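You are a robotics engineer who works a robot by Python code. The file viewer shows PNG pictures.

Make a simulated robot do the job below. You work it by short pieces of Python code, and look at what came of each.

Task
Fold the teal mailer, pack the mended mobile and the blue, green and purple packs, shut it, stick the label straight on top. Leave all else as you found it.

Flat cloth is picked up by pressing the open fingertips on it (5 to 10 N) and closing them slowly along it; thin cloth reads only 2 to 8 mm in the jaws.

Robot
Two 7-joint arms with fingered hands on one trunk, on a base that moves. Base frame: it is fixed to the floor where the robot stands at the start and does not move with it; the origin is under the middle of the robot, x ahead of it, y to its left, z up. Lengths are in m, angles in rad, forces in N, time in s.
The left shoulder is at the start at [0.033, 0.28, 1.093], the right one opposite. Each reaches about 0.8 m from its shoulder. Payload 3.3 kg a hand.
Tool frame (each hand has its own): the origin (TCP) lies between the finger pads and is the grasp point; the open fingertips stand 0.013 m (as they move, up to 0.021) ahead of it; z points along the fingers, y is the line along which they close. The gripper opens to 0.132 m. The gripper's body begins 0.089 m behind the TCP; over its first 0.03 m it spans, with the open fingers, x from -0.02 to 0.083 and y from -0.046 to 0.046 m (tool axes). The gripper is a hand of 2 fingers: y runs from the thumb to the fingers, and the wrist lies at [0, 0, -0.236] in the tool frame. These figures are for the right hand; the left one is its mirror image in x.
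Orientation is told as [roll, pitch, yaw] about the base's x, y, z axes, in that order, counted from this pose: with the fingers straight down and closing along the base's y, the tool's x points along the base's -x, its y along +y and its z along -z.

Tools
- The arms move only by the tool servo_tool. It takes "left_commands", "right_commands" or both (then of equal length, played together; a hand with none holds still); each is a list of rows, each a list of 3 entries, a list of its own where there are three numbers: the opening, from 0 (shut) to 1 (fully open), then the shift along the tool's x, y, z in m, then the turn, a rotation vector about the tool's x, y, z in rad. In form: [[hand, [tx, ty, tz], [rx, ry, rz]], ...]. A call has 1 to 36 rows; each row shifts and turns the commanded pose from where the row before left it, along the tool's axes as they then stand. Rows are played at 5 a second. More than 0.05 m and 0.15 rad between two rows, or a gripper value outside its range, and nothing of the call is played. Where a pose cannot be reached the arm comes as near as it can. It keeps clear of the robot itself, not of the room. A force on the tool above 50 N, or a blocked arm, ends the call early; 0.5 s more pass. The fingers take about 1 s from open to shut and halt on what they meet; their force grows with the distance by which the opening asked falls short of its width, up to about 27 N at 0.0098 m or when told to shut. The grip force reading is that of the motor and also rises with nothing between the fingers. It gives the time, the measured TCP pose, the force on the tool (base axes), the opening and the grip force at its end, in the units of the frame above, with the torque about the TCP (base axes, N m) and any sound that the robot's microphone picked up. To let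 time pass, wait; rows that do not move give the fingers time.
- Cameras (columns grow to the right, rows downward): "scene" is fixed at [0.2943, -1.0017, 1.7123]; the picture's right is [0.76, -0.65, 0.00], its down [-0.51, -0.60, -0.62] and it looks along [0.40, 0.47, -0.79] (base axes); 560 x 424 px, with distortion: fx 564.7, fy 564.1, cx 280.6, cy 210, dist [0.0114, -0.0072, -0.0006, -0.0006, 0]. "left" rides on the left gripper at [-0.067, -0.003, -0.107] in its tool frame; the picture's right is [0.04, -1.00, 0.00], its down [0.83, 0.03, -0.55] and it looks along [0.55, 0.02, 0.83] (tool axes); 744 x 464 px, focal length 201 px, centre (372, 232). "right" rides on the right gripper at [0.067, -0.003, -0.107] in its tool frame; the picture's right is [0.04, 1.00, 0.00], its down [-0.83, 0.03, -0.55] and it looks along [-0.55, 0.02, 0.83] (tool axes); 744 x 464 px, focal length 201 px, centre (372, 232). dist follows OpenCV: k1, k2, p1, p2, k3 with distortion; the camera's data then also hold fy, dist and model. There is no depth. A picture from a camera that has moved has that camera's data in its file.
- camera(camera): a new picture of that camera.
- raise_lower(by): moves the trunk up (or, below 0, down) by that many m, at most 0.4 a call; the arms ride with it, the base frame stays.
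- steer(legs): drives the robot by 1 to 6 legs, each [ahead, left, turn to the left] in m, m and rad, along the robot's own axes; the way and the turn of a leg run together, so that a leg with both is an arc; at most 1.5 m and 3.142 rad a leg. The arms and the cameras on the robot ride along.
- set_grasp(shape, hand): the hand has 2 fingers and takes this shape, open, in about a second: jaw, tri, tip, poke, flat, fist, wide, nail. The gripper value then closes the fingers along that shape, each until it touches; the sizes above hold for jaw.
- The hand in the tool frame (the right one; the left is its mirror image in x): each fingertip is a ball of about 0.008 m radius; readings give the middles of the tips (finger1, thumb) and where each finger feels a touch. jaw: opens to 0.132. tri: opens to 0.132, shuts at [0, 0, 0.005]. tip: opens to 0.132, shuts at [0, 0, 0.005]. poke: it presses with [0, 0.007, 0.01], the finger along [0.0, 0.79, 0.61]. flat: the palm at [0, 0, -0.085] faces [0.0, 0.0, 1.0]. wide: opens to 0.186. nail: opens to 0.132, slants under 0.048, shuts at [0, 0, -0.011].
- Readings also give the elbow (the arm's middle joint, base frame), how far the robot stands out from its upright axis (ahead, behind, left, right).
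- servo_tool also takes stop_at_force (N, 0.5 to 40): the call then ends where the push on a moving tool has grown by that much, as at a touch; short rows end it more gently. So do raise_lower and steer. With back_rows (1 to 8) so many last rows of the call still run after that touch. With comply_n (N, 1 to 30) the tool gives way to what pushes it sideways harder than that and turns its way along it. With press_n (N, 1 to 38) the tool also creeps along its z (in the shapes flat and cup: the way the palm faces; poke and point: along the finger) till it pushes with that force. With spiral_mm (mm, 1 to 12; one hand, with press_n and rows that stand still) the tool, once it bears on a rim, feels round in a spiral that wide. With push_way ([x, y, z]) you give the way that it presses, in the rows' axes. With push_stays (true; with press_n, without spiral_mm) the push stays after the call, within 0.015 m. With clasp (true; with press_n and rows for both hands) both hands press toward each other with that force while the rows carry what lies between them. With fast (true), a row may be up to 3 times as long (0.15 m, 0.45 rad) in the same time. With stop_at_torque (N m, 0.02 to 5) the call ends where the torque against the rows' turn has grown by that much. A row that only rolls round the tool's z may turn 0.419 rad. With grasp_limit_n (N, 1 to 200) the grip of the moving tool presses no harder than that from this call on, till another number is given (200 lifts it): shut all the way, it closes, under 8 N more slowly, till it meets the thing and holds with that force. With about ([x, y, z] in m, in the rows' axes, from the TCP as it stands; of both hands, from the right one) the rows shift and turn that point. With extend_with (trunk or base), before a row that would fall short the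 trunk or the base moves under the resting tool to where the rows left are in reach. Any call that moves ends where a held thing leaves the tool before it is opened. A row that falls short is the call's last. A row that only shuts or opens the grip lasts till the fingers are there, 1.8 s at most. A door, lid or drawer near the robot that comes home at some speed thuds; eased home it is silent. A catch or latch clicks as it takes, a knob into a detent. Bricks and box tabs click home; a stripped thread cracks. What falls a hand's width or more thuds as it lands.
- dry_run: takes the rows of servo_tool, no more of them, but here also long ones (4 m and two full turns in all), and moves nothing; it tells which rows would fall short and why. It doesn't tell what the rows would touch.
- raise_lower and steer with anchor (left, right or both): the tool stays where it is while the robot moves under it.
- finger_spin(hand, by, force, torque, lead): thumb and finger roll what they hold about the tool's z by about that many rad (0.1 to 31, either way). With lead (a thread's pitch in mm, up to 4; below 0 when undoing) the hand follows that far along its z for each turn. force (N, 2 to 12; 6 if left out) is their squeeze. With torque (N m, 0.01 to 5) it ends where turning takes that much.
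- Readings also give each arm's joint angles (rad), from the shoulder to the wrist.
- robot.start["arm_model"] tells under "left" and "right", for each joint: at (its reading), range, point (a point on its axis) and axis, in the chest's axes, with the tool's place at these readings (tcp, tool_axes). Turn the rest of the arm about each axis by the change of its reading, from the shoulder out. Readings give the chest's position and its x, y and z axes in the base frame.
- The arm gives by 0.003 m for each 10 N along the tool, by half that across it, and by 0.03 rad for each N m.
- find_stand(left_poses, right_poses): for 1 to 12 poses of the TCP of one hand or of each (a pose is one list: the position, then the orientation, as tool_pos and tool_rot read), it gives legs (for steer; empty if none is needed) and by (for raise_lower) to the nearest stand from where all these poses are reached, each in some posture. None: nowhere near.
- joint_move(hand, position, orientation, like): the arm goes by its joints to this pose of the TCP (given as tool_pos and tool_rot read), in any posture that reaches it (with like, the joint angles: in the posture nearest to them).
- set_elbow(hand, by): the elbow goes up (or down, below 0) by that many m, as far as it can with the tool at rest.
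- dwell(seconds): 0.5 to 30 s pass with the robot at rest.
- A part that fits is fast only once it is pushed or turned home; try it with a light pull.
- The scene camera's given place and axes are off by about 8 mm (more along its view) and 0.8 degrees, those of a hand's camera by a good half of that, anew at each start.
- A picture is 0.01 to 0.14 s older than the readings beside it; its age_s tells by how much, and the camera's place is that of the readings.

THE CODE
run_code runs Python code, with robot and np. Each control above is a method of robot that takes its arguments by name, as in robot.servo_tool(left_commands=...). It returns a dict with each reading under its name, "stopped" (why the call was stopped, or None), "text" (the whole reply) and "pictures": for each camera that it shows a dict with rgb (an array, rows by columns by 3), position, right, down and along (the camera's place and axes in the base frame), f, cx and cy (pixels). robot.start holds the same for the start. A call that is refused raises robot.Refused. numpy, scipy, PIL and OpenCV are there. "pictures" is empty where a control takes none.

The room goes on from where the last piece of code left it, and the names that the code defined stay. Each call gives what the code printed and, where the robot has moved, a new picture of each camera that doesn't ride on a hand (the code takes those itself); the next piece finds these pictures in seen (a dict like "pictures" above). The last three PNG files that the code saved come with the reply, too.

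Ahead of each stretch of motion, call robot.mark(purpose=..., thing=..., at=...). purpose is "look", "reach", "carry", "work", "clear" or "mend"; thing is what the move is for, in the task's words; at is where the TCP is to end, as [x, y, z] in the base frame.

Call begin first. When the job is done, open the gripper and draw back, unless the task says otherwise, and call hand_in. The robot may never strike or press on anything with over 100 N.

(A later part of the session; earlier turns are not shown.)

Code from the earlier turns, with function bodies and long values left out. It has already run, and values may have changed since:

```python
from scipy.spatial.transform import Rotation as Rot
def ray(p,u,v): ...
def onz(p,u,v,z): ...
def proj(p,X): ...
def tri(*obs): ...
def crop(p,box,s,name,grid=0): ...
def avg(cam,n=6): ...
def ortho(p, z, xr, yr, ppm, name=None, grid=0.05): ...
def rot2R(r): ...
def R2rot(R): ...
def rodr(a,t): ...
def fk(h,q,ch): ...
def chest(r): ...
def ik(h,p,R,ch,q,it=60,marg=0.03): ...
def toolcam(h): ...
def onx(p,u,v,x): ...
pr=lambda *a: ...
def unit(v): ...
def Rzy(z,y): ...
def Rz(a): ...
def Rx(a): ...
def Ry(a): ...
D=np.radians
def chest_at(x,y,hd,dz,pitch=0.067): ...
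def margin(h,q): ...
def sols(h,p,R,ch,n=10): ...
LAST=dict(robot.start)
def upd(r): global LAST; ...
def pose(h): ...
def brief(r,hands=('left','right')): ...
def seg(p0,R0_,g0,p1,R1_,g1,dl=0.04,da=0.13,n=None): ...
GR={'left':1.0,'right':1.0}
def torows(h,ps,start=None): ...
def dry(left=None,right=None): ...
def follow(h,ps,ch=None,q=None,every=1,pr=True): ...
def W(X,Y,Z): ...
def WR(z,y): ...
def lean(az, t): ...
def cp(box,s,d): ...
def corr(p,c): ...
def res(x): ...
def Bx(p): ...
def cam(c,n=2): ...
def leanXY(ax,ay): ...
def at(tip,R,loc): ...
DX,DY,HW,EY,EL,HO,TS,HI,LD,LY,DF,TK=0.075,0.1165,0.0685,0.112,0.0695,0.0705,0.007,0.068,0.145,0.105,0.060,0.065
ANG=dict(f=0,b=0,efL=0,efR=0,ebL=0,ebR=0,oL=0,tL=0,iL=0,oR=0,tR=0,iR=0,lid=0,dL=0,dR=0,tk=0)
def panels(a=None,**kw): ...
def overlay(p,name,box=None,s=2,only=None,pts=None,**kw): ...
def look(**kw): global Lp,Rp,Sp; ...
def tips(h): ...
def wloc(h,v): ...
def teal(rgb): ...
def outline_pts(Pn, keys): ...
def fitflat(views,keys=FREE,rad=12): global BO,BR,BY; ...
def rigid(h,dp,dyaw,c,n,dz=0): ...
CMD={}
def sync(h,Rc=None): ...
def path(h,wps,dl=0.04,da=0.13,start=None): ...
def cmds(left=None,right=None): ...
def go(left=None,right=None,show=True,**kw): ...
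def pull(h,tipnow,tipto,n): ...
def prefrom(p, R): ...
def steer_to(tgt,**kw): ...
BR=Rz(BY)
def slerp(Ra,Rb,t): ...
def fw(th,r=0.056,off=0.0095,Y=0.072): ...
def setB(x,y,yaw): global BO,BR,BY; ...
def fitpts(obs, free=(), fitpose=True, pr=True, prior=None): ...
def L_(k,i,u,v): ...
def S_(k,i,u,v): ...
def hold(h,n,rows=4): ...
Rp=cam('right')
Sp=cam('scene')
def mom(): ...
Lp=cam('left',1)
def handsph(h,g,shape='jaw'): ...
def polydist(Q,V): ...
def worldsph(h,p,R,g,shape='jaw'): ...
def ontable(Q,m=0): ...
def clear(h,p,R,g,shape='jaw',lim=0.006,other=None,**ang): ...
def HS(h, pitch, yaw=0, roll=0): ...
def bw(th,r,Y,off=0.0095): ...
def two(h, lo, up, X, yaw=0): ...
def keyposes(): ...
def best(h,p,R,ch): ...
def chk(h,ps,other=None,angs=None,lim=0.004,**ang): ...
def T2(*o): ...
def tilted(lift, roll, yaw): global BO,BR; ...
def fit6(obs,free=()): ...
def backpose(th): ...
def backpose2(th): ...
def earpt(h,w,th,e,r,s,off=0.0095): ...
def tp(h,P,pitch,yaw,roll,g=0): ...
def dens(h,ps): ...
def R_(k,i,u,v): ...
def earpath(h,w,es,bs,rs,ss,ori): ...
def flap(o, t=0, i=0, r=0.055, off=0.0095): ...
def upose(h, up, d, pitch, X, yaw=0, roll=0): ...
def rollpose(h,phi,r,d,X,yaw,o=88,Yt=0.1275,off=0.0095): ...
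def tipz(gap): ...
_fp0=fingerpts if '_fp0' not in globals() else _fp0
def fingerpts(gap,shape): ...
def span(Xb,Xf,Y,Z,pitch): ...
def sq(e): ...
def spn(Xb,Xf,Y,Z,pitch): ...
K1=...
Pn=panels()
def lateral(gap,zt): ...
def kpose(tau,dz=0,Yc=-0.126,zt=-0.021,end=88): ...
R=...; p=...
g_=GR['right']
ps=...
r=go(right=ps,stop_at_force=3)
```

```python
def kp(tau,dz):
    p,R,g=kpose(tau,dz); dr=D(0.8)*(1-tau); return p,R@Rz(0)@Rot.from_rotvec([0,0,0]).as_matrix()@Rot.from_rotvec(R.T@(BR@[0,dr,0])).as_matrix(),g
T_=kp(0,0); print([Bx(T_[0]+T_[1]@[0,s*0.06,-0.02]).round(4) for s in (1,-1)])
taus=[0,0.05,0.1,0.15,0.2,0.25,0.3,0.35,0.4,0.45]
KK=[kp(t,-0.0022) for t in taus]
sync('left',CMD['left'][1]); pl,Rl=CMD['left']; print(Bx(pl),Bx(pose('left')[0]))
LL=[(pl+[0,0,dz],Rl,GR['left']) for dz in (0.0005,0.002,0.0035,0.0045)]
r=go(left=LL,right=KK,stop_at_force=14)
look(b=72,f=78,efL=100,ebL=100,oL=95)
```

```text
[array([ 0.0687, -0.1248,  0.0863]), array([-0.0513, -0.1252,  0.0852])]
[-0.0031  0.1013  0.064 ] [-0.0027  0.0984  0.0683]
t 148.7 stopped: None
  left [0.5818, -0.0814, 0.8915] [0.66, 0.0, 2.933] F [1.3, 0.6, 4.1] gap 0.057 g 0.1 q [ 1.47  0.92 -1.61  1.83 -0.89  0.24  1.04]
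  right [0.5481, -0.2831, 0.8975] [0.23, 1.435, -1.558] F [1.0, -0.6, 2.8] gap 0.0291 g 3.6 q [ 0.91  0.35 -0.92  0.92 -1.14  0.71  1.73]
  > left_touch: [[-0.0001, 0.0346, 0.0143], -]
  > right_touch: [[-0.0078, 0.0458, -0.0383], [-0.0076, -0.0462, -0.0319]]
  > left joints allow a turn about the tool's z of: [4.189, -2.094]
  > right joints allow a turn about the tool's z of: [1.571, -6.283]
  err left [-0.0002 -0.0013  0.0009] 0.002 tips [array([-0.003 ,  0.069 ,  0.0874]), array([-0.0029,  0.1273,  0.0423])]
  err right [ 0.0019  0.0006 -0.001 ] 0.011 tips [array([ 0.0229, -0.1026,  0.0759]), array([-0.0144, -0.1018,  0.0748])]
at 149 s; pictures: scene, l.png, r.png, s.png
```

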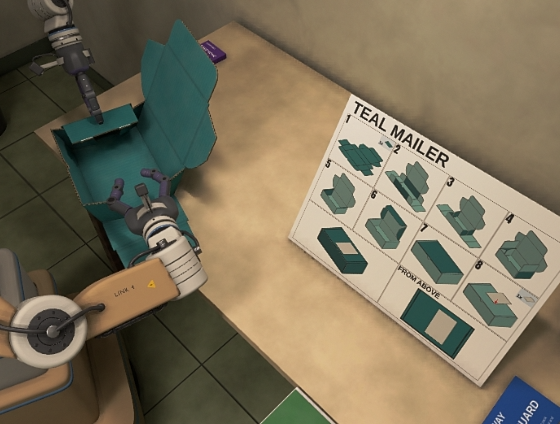

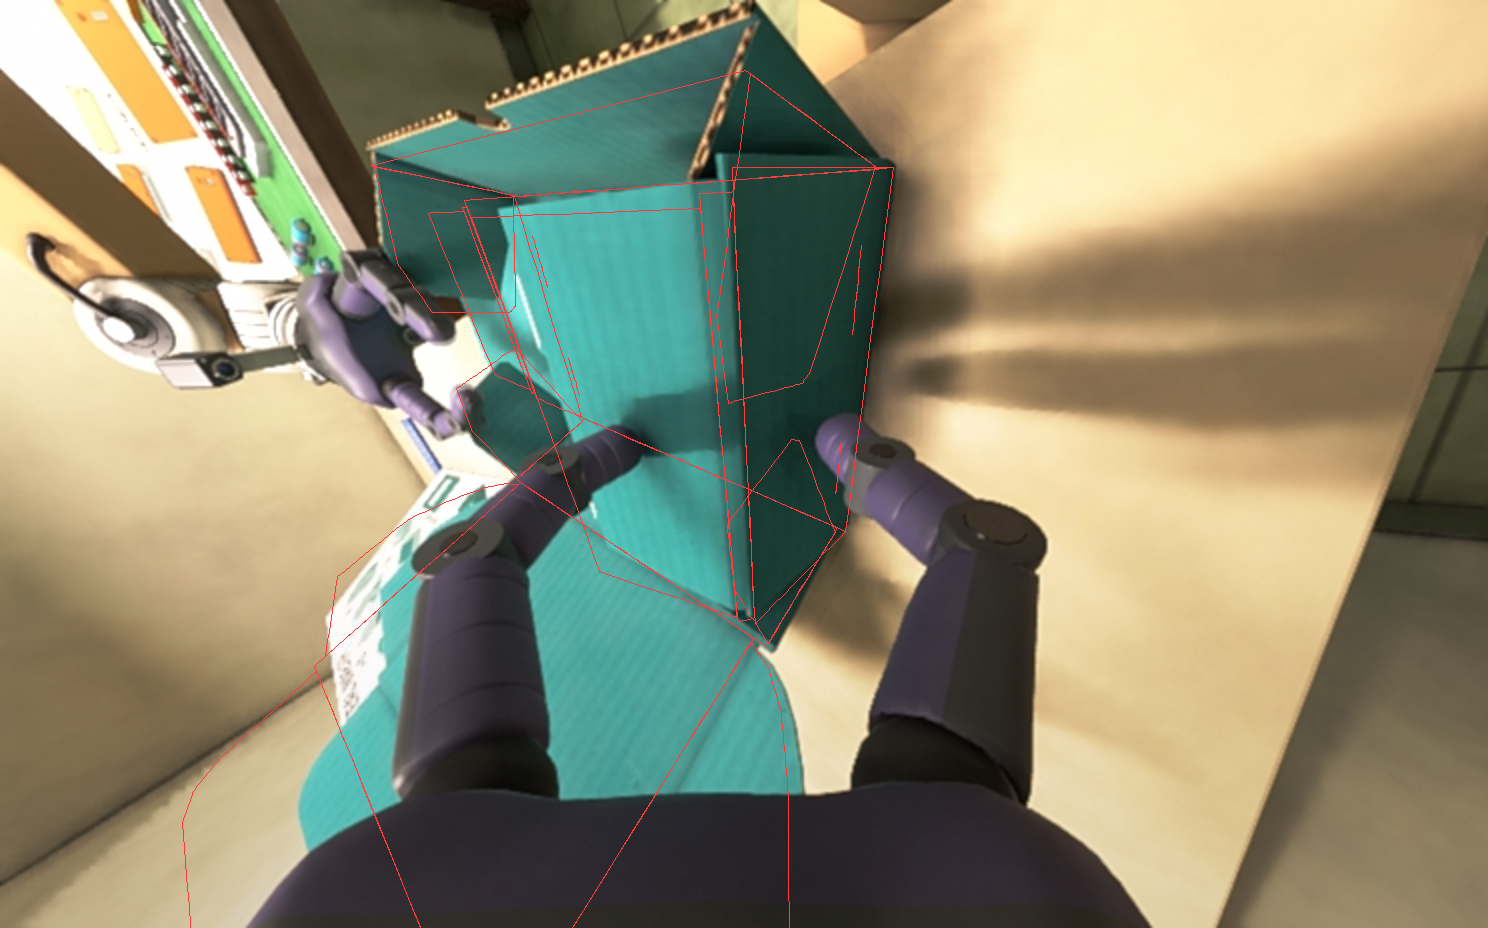

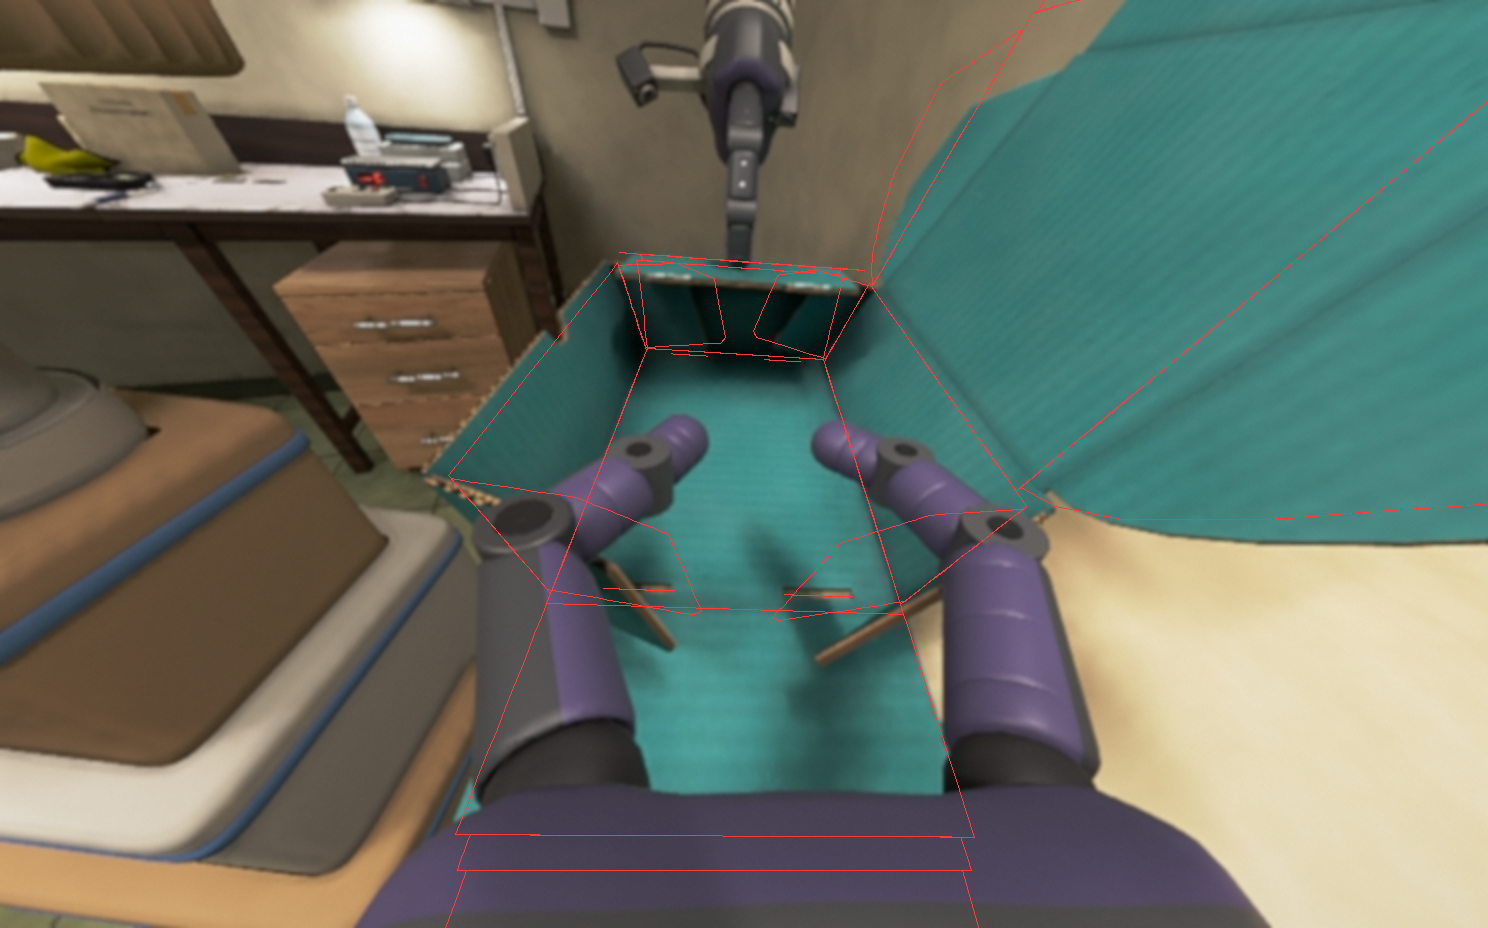

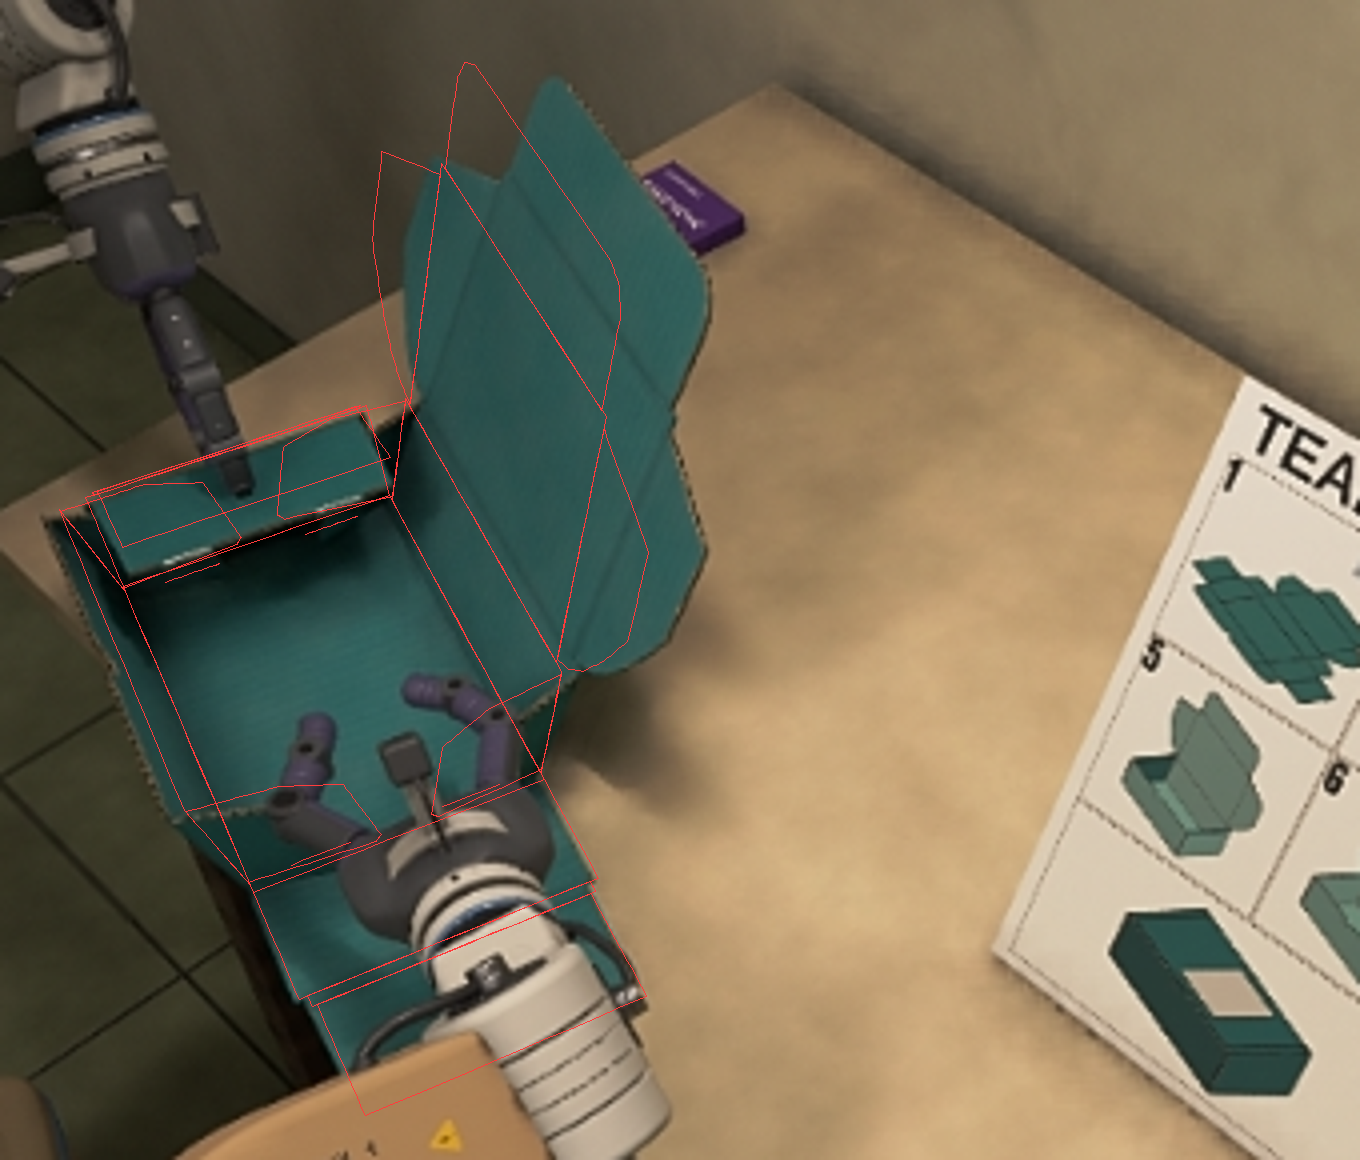

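```python
p,R=pose('right')
def toolpt(u,v,x=0.0095):
    o,d=ray(Rp,u/2-.5,v/2-.5); o=R.T@(o-p); d=R.T@d; return (o+d*(x-o[0])/d[0]).round(4)
for uv in ((357,487),(402,561),(1128,497),(1131,573)): print(toolpt(*uv))
print(fingerpts(0.132,'wide'))
ANG.update(efR=60,ebR=57)
fitpts([R_('efR',3,606,563),R_('efR',2,672,648),R_('ebR',2,818,660),R_('f',2,610,263),R_('f',3,425,478),R_('b',3,1052,500),R_('sR1',1,850,593),L_('oL',0,890,163),L_('f',2,757,4),L_('b',2,772,652),S_('iR',2,638,999),S_('dL',5,437,160),S_('dR',5,708,551),S_('f',2,45,518)],free=('f','b','efR','ebR'))
```

```text
[ 0.0095 -0.0949 -0.034 ]
[ 0.0095 -0.0698 -0.0557]
[ 0.0095  0.0904 -0.0299]
[ 0.0095  0.0709 -0.0547]
(array([ 0.031, -0.089]), array([ 0.0694, -0.0603]), array([ 0.0907, -0.0312]), array([ 0.1009, -0.0129]))
pose [ 0.5632 -0.1788 -0.2114] {'f': 71.4, 'b': 62.4, 'efR': 62.8, 'ebR': 55.7} res [ 0.   1.  -0.4 -3.2 -0.1  0.  -1.6  1.   0.1 -0.3 -2.8  7.2  0.1  1.   3.1  0.7 -1.4  0.1  0.8  0.3  1.7 -0.9  0.1 -1.7  0.1 -0.5 -0.3 -0.3]
at 149 s; pictures: none, as the robot has not moved
```

```python
def spg(Xc,gap,Y,Z,pitch): return spn(Xc+gap/2+0.008,Xc-gap/2-0.008,Y,Z,pitch)
G1=[spg(0.004,0.05,-0.105,0.087,8),spg(0.004,0.075,-0.118,0.093,9),spg(0.004,0.11,-0.136,0.091,11),spg(0.004,0.145,-0.151,0.08,13),spg(0.003,0.175,-0.157,0.062,15),spg(0.003,0.186,-0.15,0.043,16),spg(0.003,0.186,-0.135,0.03,17),spg(0.003,0.186,-0.119,0.025,17),spg(0.003,0.186,-0.107,0.024,17)]
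chk('right',G1,other=[(*pose('left'),GR['left'])],lim=0.005); follow('right',G1,every=3)
robot.mark(purpose='reach',thing='teal mailer front and back walls',at=G1[-1][0].round(3).tolist())
r=go(right=G1); brief(r,('left',))
look()
```

```text
right 8 f:Tdist-0 efR:Tdist-0 b:Fdist0 ebR:Fdist0
0 [ 0.91  0.37 -0.89  0.95 -1.17  0.69  1.78] e 0.0 m 0.29 elb [ 0.28 -0.56  1.03]
3 [ 0.96  0.46 -0.93  0.95 -1.23  0.7   1.75] e 0.0001 m 0.23 elb [ 0.27 -0.58  1.05]
6 [ 0.96  0.35 -1.05  0.81 -1.15  0.67  1.7 ] e 0.0001 m 0.32 elb [ 0.29 -0.55  1.04]
8 [ 0.94  0.29 -1.04  0.81 -1.11  0.63  1.72] e 0.0002 m 0.36 elb [ 0.29 -0.53  1.03]
t 151.4 stopped: None
  right [0.5478, -0.2716, 0.8408] [0.006, 1.278, -1.781] F [-0.1, -1.1, 0.1] gap 0.1831 g 0.1 q [ 0.91  0.3  -0.99  0.85 -1.12  0.58  1.72]
  > left_touch: [[0.0037, 0.0341, 0.0142], [0.0003, -0.0261, 0.0105]]
  > right_touch: [-, [0.0033, -0.0989, -0.0078]]
  > right joints allow a turn about the tool's z of: [1.745, -6.109]
  err right [ 0.0016  0.0006 -0.0016] 0.006 tips [array([ 0.1033, -0.1031,  0.0215]), array([-0.0958, -0.1079,  0.0225])]
t 151.4 stopped: None
  left [0.5814, -0.0798, 0.8904] [0.658, 0.001, 2.933] F [0.5, 2.0, 2.0] gap 0.0495 g 1.7 q [ 1.47  0.92 -1.61  1.83 -0.89  0.24  1.04]
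  > left_touch: [[0.0037, 0.0341, 0.0142], [0.0003, -0.0261, 0.0105]]
  > right_touch: [-, [0.0033, -0.0989, -0.0078]]
  > right joints allow a turn about the tool's z of: [1.745, -6.109]
at 152 s; pictures: scene, l.png, r.png, s.png
```

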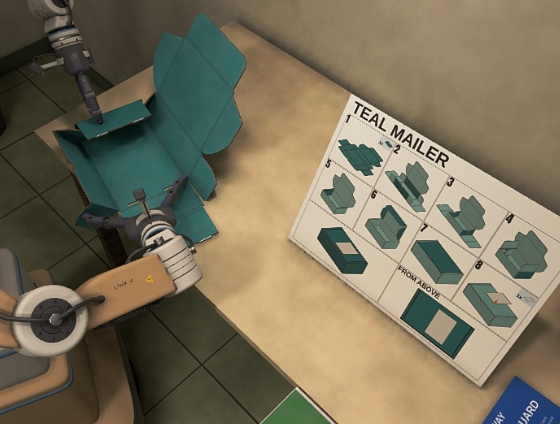

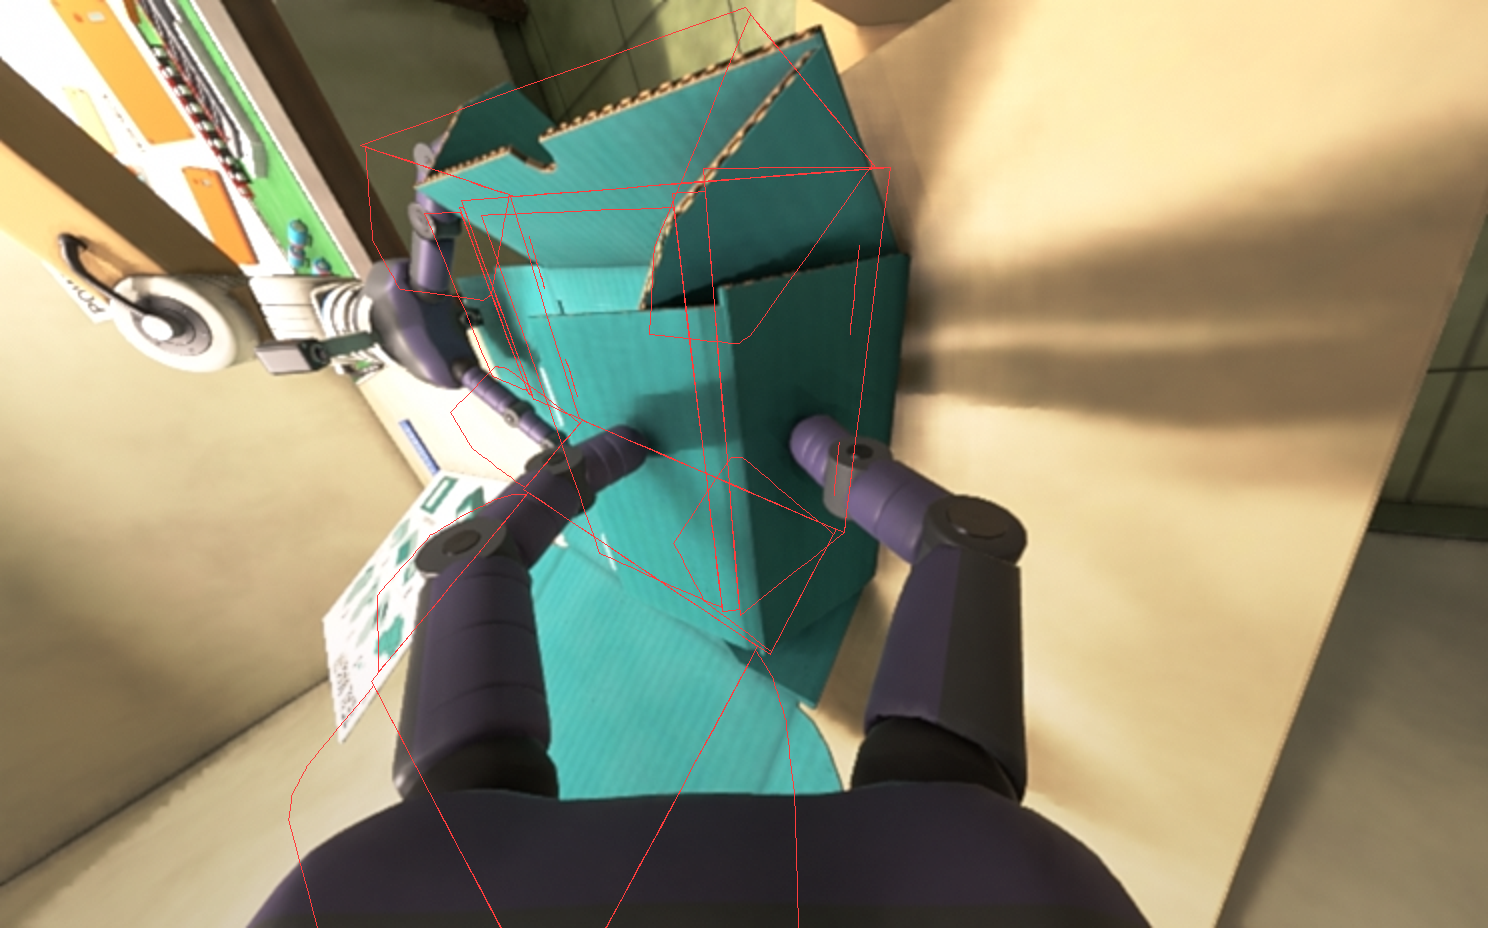

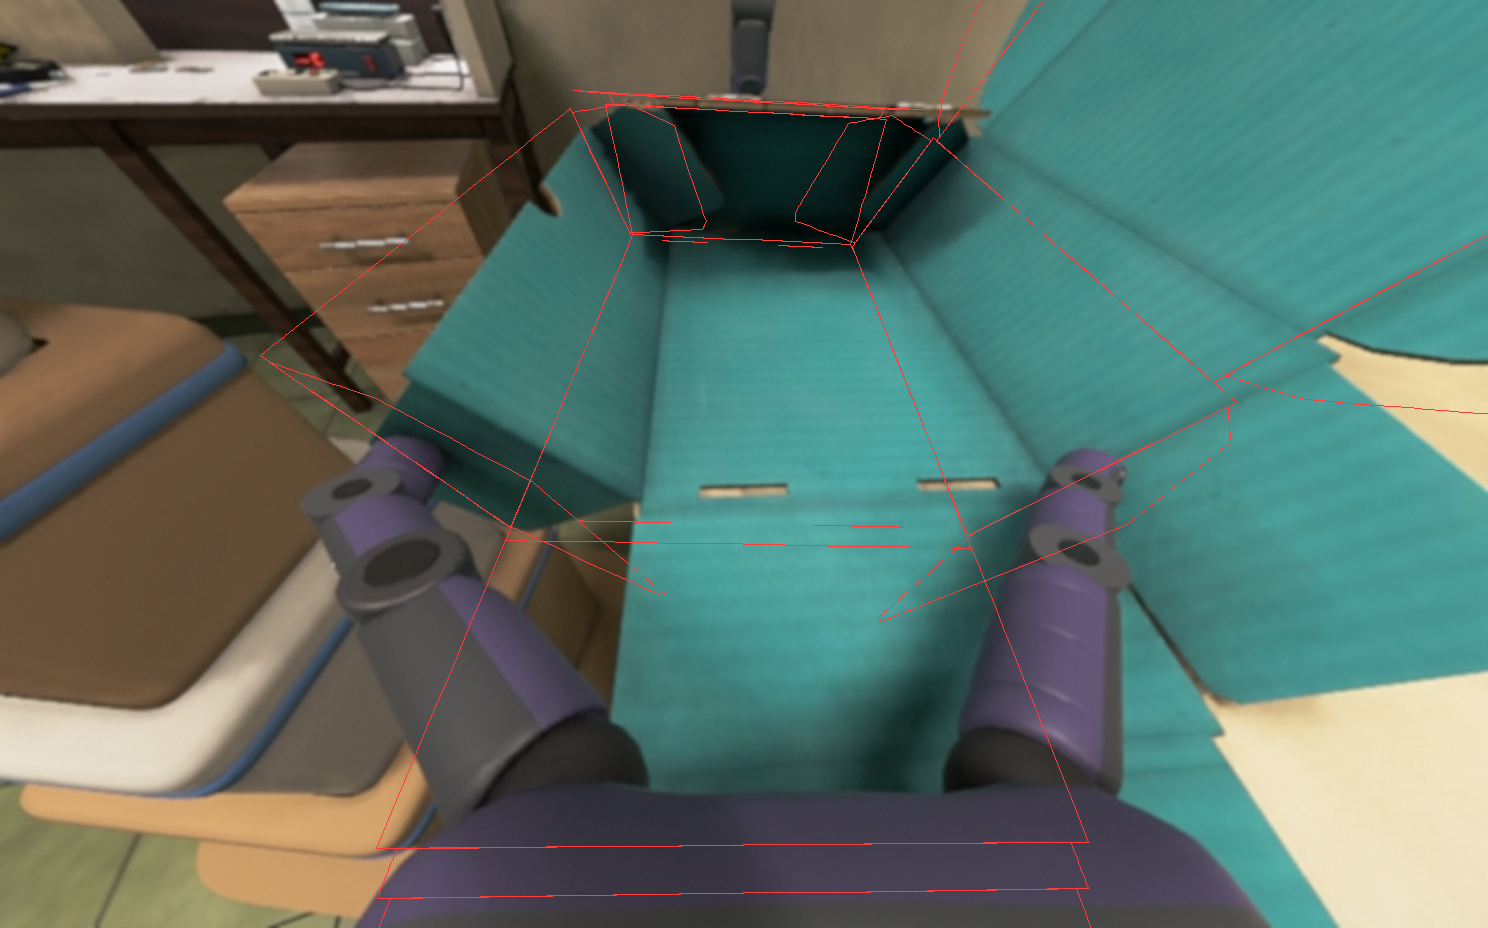

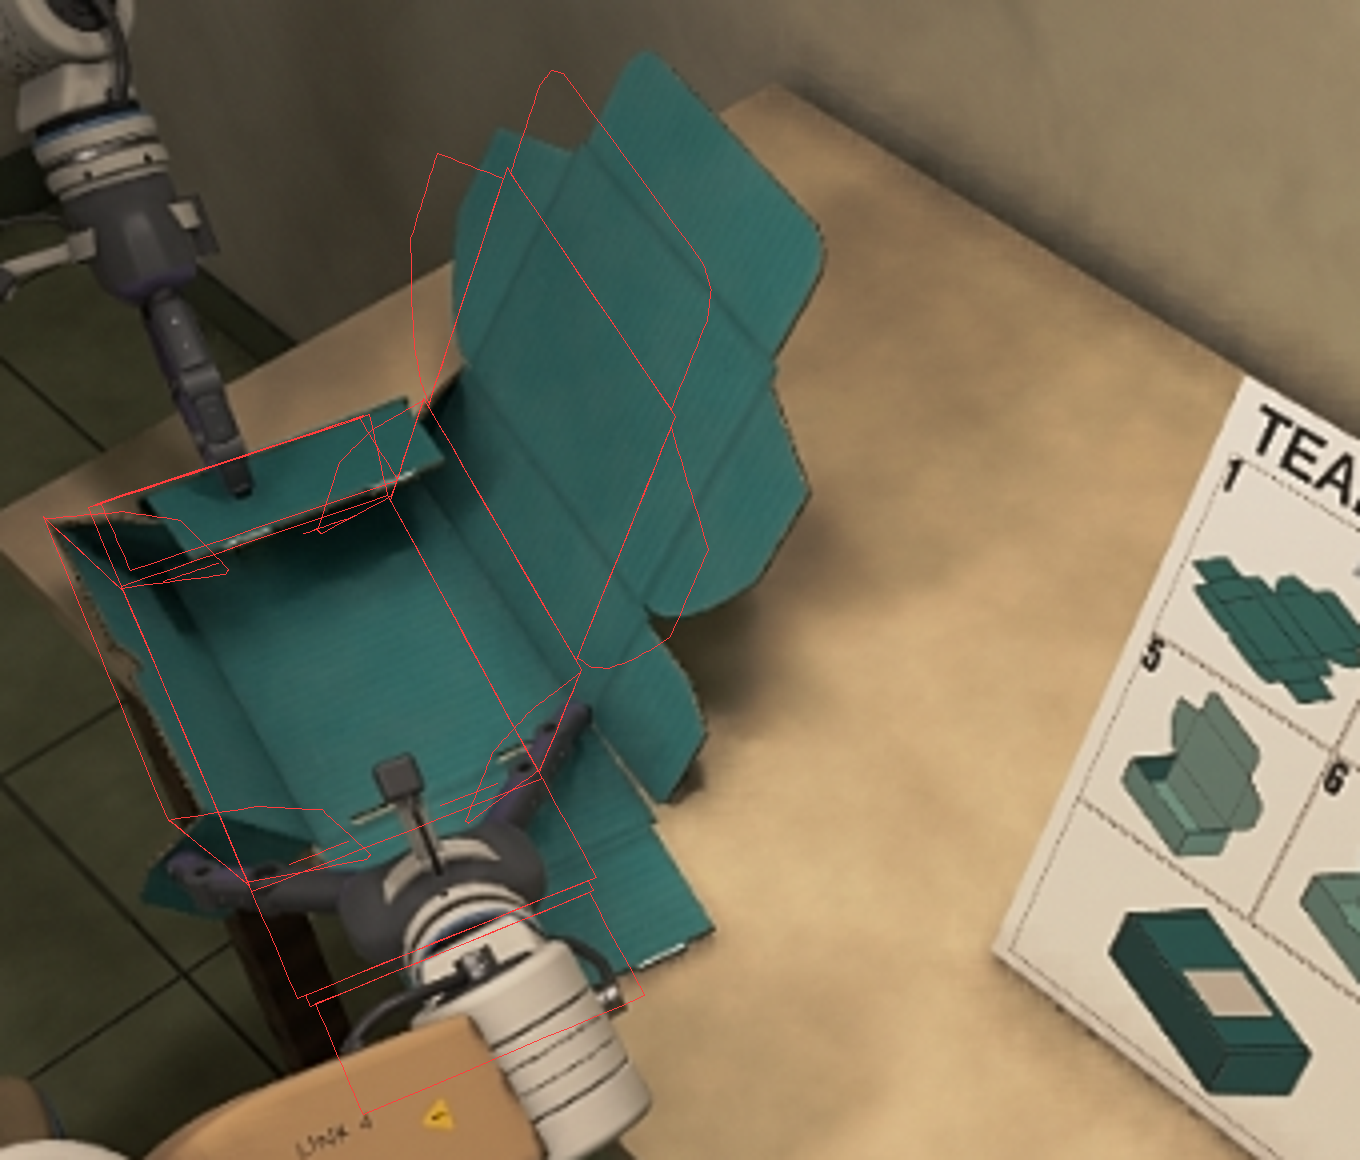

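```python
print(LAST['text'] if 'text' in LAST else r['text'])
setB(0.6,-0.18,-0.1); ANG.update(f=48,b=55,efR=-80,ebR=0)
fitpts([R_('sR-1',1,700,491),R_('sR-1',0,787,490),R_('sR1',0,918,485),R_('sR1',1,998,484),R_('base',0,638,505),R_('oR',2,1223,735),R_('ebR',2,1232,705),R_('b',3,1340,356),R_('f',3,405,377),R_('efR',1,530,528),
 S_('iR',2,714,931),S_('dL',5,499,129),S_('dR',5,810,491),S_('ebR',3,706,737),S_('f',2,50,519),L_('f',2,822,28),L_('oL',0,908,255),L_('b',2,812,708),L_('oL',3,718,290),L_('oL',2,765,655),L_('iL',3,527,317),S_('iL',2,445,460),R_('efL',2,722,200),R_('efL',3,668,110),L_('efL',4,665,225)],free=('f','b','efR','ebR','oL','iL','efL'))
overlay(Lp,'l.png'); overlay(Rp,'r.png'); overlay(Sp,'s.png',box=(40,0,380,290),s=4); print(tips('left'),tips('right'))
```

```text
t: 151.4
left_tool_pos: [0.5814, -0.0798, 0.8904]
left_tool_rot: [0.658, 0.001, 2.933]
left_force: [0.5, 2.0, 2.0]
left_torque: [-0.02, -0.04, 0.05]
left_finger_gap: 0.0495
left_grasp_force: 1.7
left_shape: jaw
left_fingertips: [[0.0002, 0.0334, 0.0036], [-0.0002, -0.0295, 0.0039]]
left_touch: [[0.0037, 0.0341, 0.0142], [0.0003, -0.0261, 0.0105]]
left_joint angles: [1.468, 0.923, -1.611, 1.833, -0.892, 0.239, 1.037]
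left_elbow: [0.5099, 0.2726, 1.1621]
right_tool_pos: [0.5478, -0.2716, 0.8408]
right_tool_rot: [0.006, 1.278, -1.781]
right_force: [-0.1, -1.1, 0.1]
right_torque: [0.03, 0.01, 0.12]
right_finger_gap: 0.1831
right_grasp_force: 0.1
right_shape: wide
right_fingertips: [[0.0, 0.0989, -0.0091], [-0.0004, -0.1002, -0.015]]
right_touch: [-, [0.0033, -0.0989, -0.0078]]
right_joint angles: [0.909, 0.3, -0.991, 0.846, -1.115, 0.585, 1.719]
right_elbow: [0.2884, -0.5319, 1.025]
right joints allow a turn about the tool's z of: [1.745, -6.109]
trunk travel left (down, up): [-0.474, 0.286]
robot x, y, heading: [0.1472, -0.13, -0.306]
stands out: [0.534, 0.309, 0.561, 0.418]
chest position: [0.1566, -0.1339, 1.1922]
chest axes: [[0.9531, -0.3012, -0.03], [0.3014, 0.9535, -0.0008], [0.0288, -0.0083, 0.9996]]
pose [ 0.5964 -0.171  -0.1449] {'f': 50.6, 'b': 54.8, 'efR': -103.3, 'ebR': -2.5, 'oL': 109.9, 'iL': 25.9, 'efL': 132.4} res [ -0.9   2.1  -1.9   1.2  -2.2   1.5  -3.1   0.7  -1.5   5.4  -5.7  -1.4  -0.   -1.4 -11.3   4.    0.6   3.4   1.8   0.4   1.8  -1.2  -0.5  -1.   -0.1  -0.9
   0.   -1.7   0.5   1.4  -4.9   1.7  -0.1  -0.1   0.9   0.4  -0.1   1.5  -1.2   0.2   0.3   1.1   1.   -0.6  -0.1  -2.4  -2.7   0.6   0.7   0.1]
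[array([-0.0297,  0.0595,  0.0859]), array([-0.0269,  0.109 ,  0.0472])] [array([ 0.0644, -0.1222,  0.0215]), array([-0.1346, -0.1139,  0.0225])]
at 152 s; pictures: l.png, r.png, s.png
```

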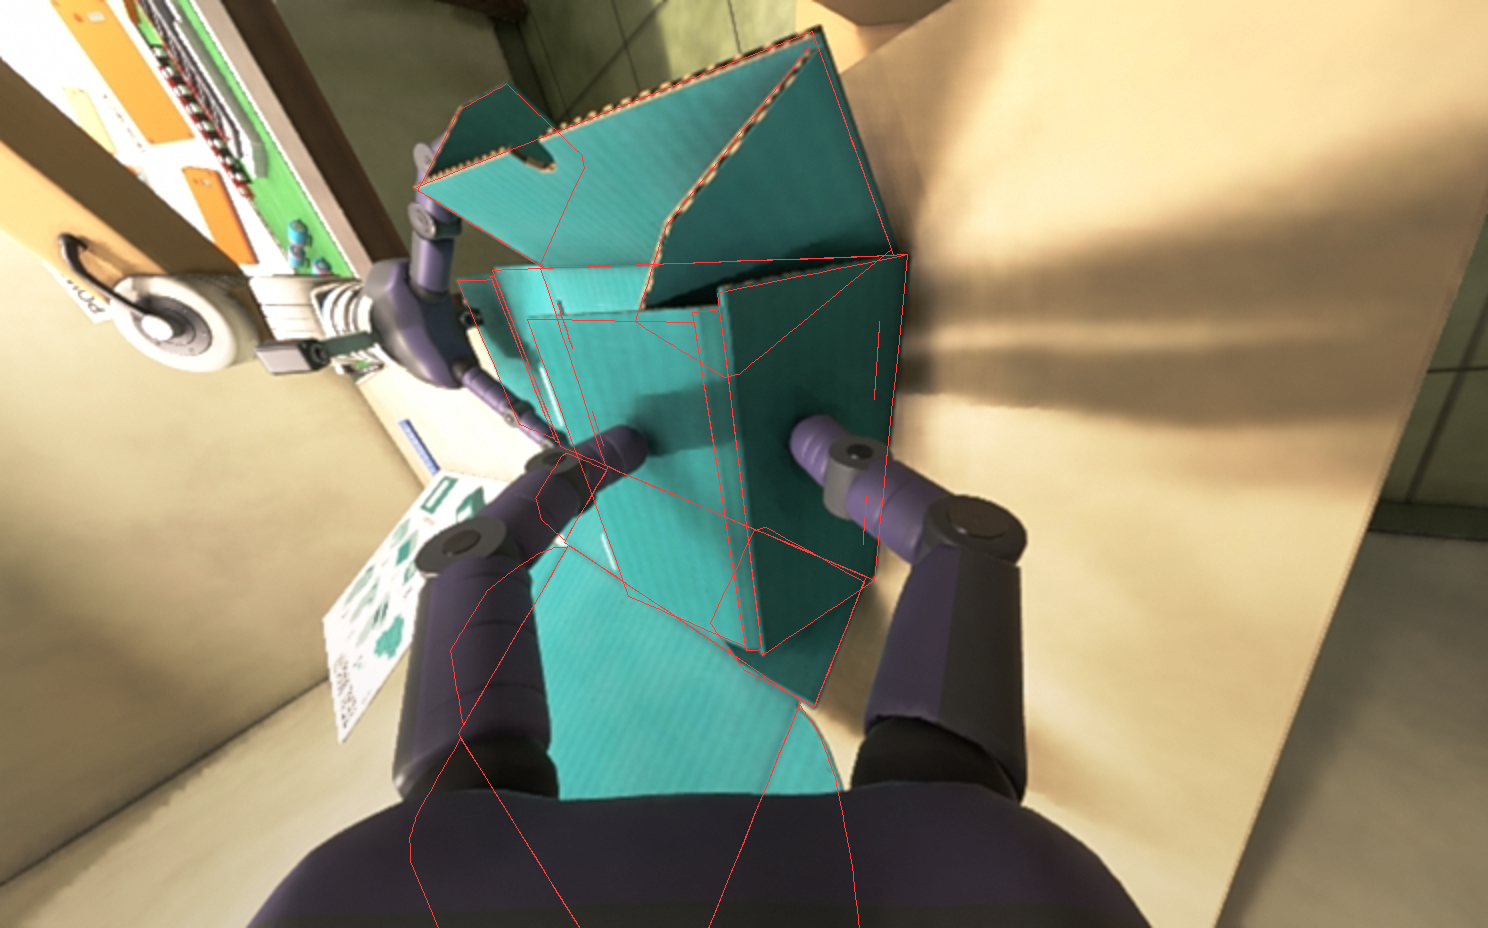

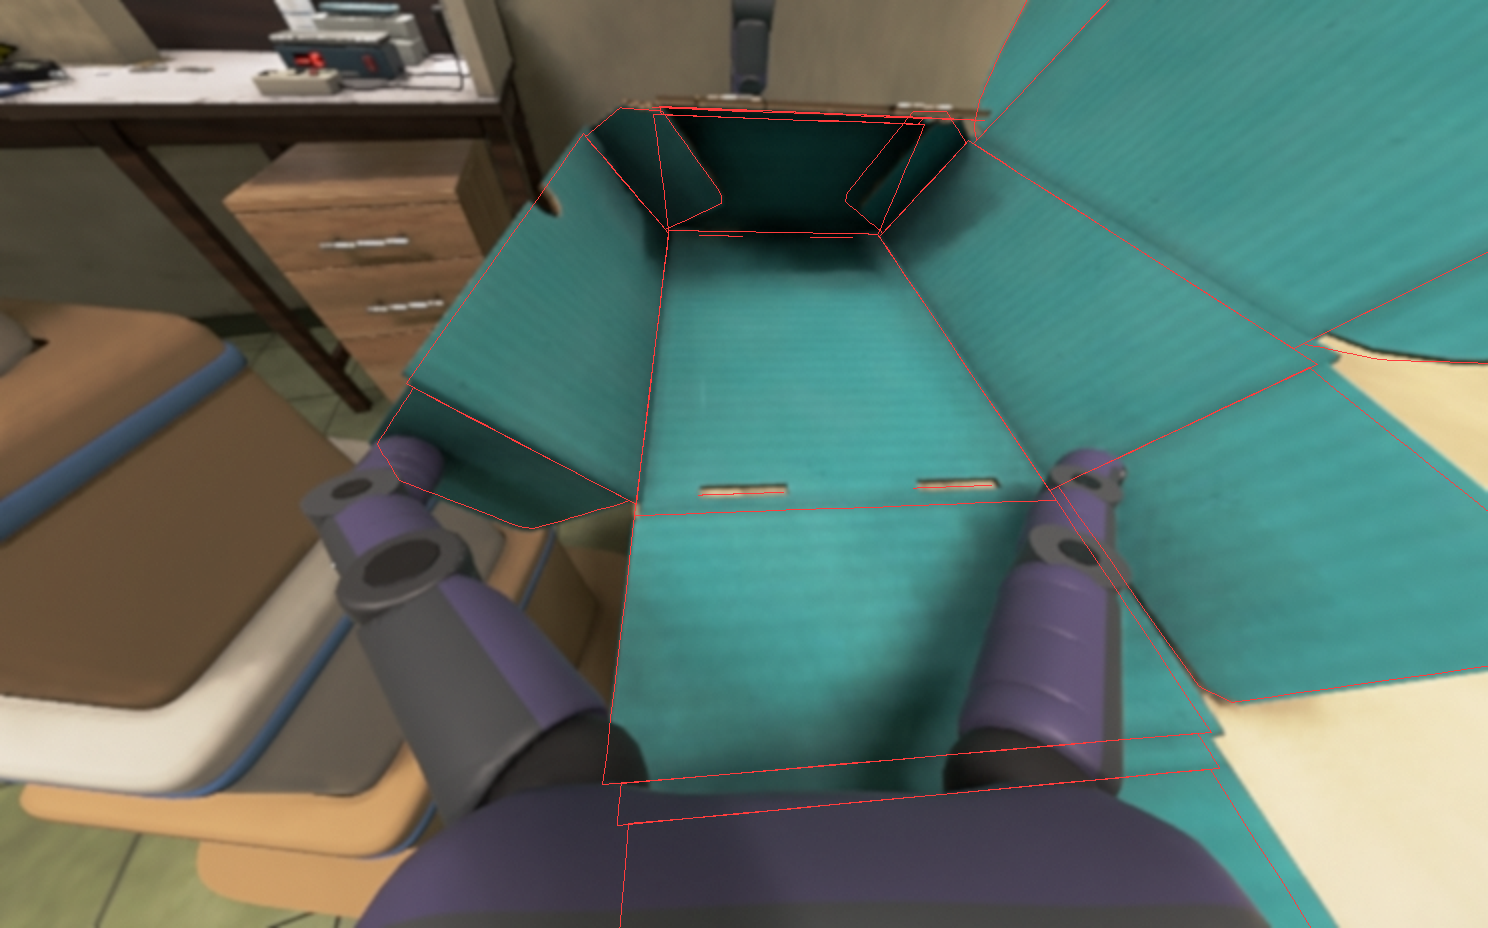

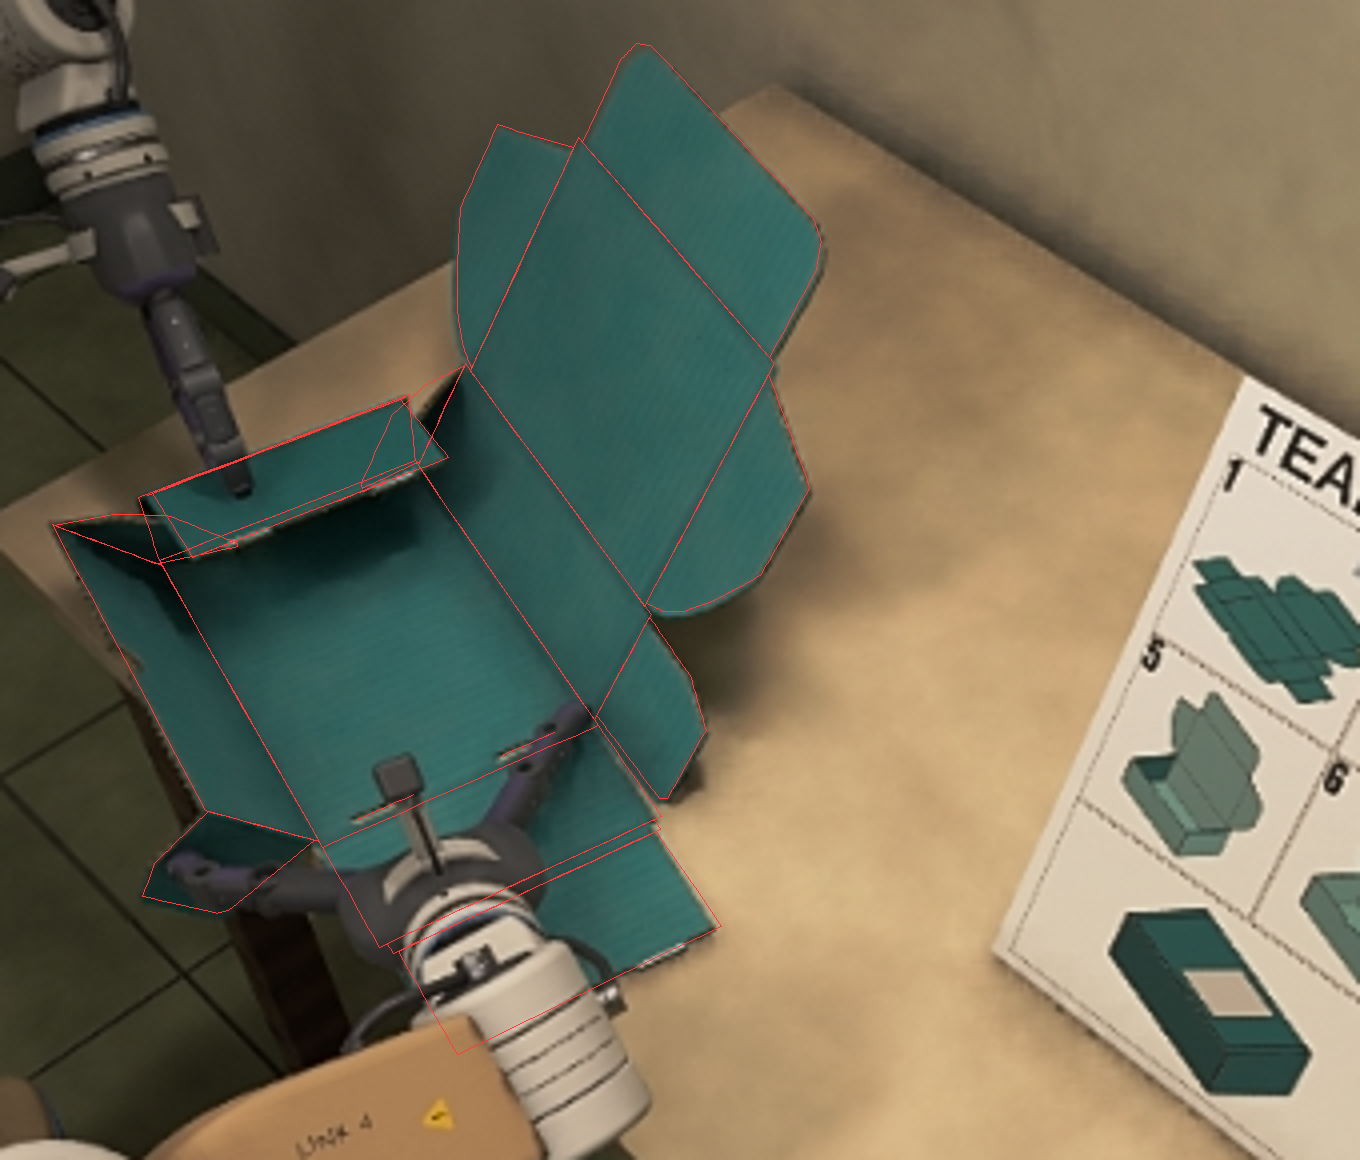

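```python
ANG.update(tL=30,iL=31,ebL=132)
p,R=CMD['right']; Rn=HS('right',17,0,90)
ps=[(p+BR@[0,-d,d*0.12],slerp(R,Rn,d/0.085),1) for d in (0.012,0.028,0.046,0.062,0.076,0.085)]
chk('right',ps,efR=-38,lim=0.004); follow('right',ps,every=5)
robot.mark(purpose='mend',thing='teal mailer right ears',at=ps[-1][0].round(3).tolist())
r=go(right=ps); brief(r,('left',))
look(efR=-38)
```

```text
right 0 efR:Tdist-6
   right 1 efR:Tdist-8
   right 2 efR:Ttip0
0 [ 0.97  0.3  -1.06  0.76 -1.14  0.67  1.68] e 0.0 m 0.33 elb [ 0.3  -0.54  1.04]
5 [ 1.17  0.32 -1.57  0.54 -1.05  1.19  1.68] e 0.0002 m 0.42 elb [ 0.32 -0.55  1.07]
t 153.9 stopped: None
  right [0.5345, -0.3558, 0.8524] [-0.003, 1.281, -1.727] F [-0.5, 0.3, 0.1] gap 0.1843 g 0.0 q [ 1.15  0.35 -1.48  0.58 -1.11  1.11  1.64]
  > left_touch: [[0.0035, 0.0388, 0.0143], -]
  > right joints allow a turn about the tool's z of: [1.396, -6.283]
  err right [ 0.0006  0.0005 -0.0002] 0.011 tips [array([ 0.0626, -0.2007,  0.033 ]), array([-0.1341, -0.2045,  0.0346])]
t 153.9 stopped: None
  left [0.5811, -0.0803, 0.8901] [0.659, -0.001, 2.933] F [0.3, 1.2, 2.0] gap 0.0597 g 0.0 q [ 1.47  0.92 -1.61  1.83 -0.89  0.24  1.04]
  > left_touch: [[0.0035, 0.0388, 0.0143], -]
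  > right joints allow a turn about the tool's z of: [1.396, -6.283]
at 154 s; pictures: scene, l.png, r.png, s.png
```

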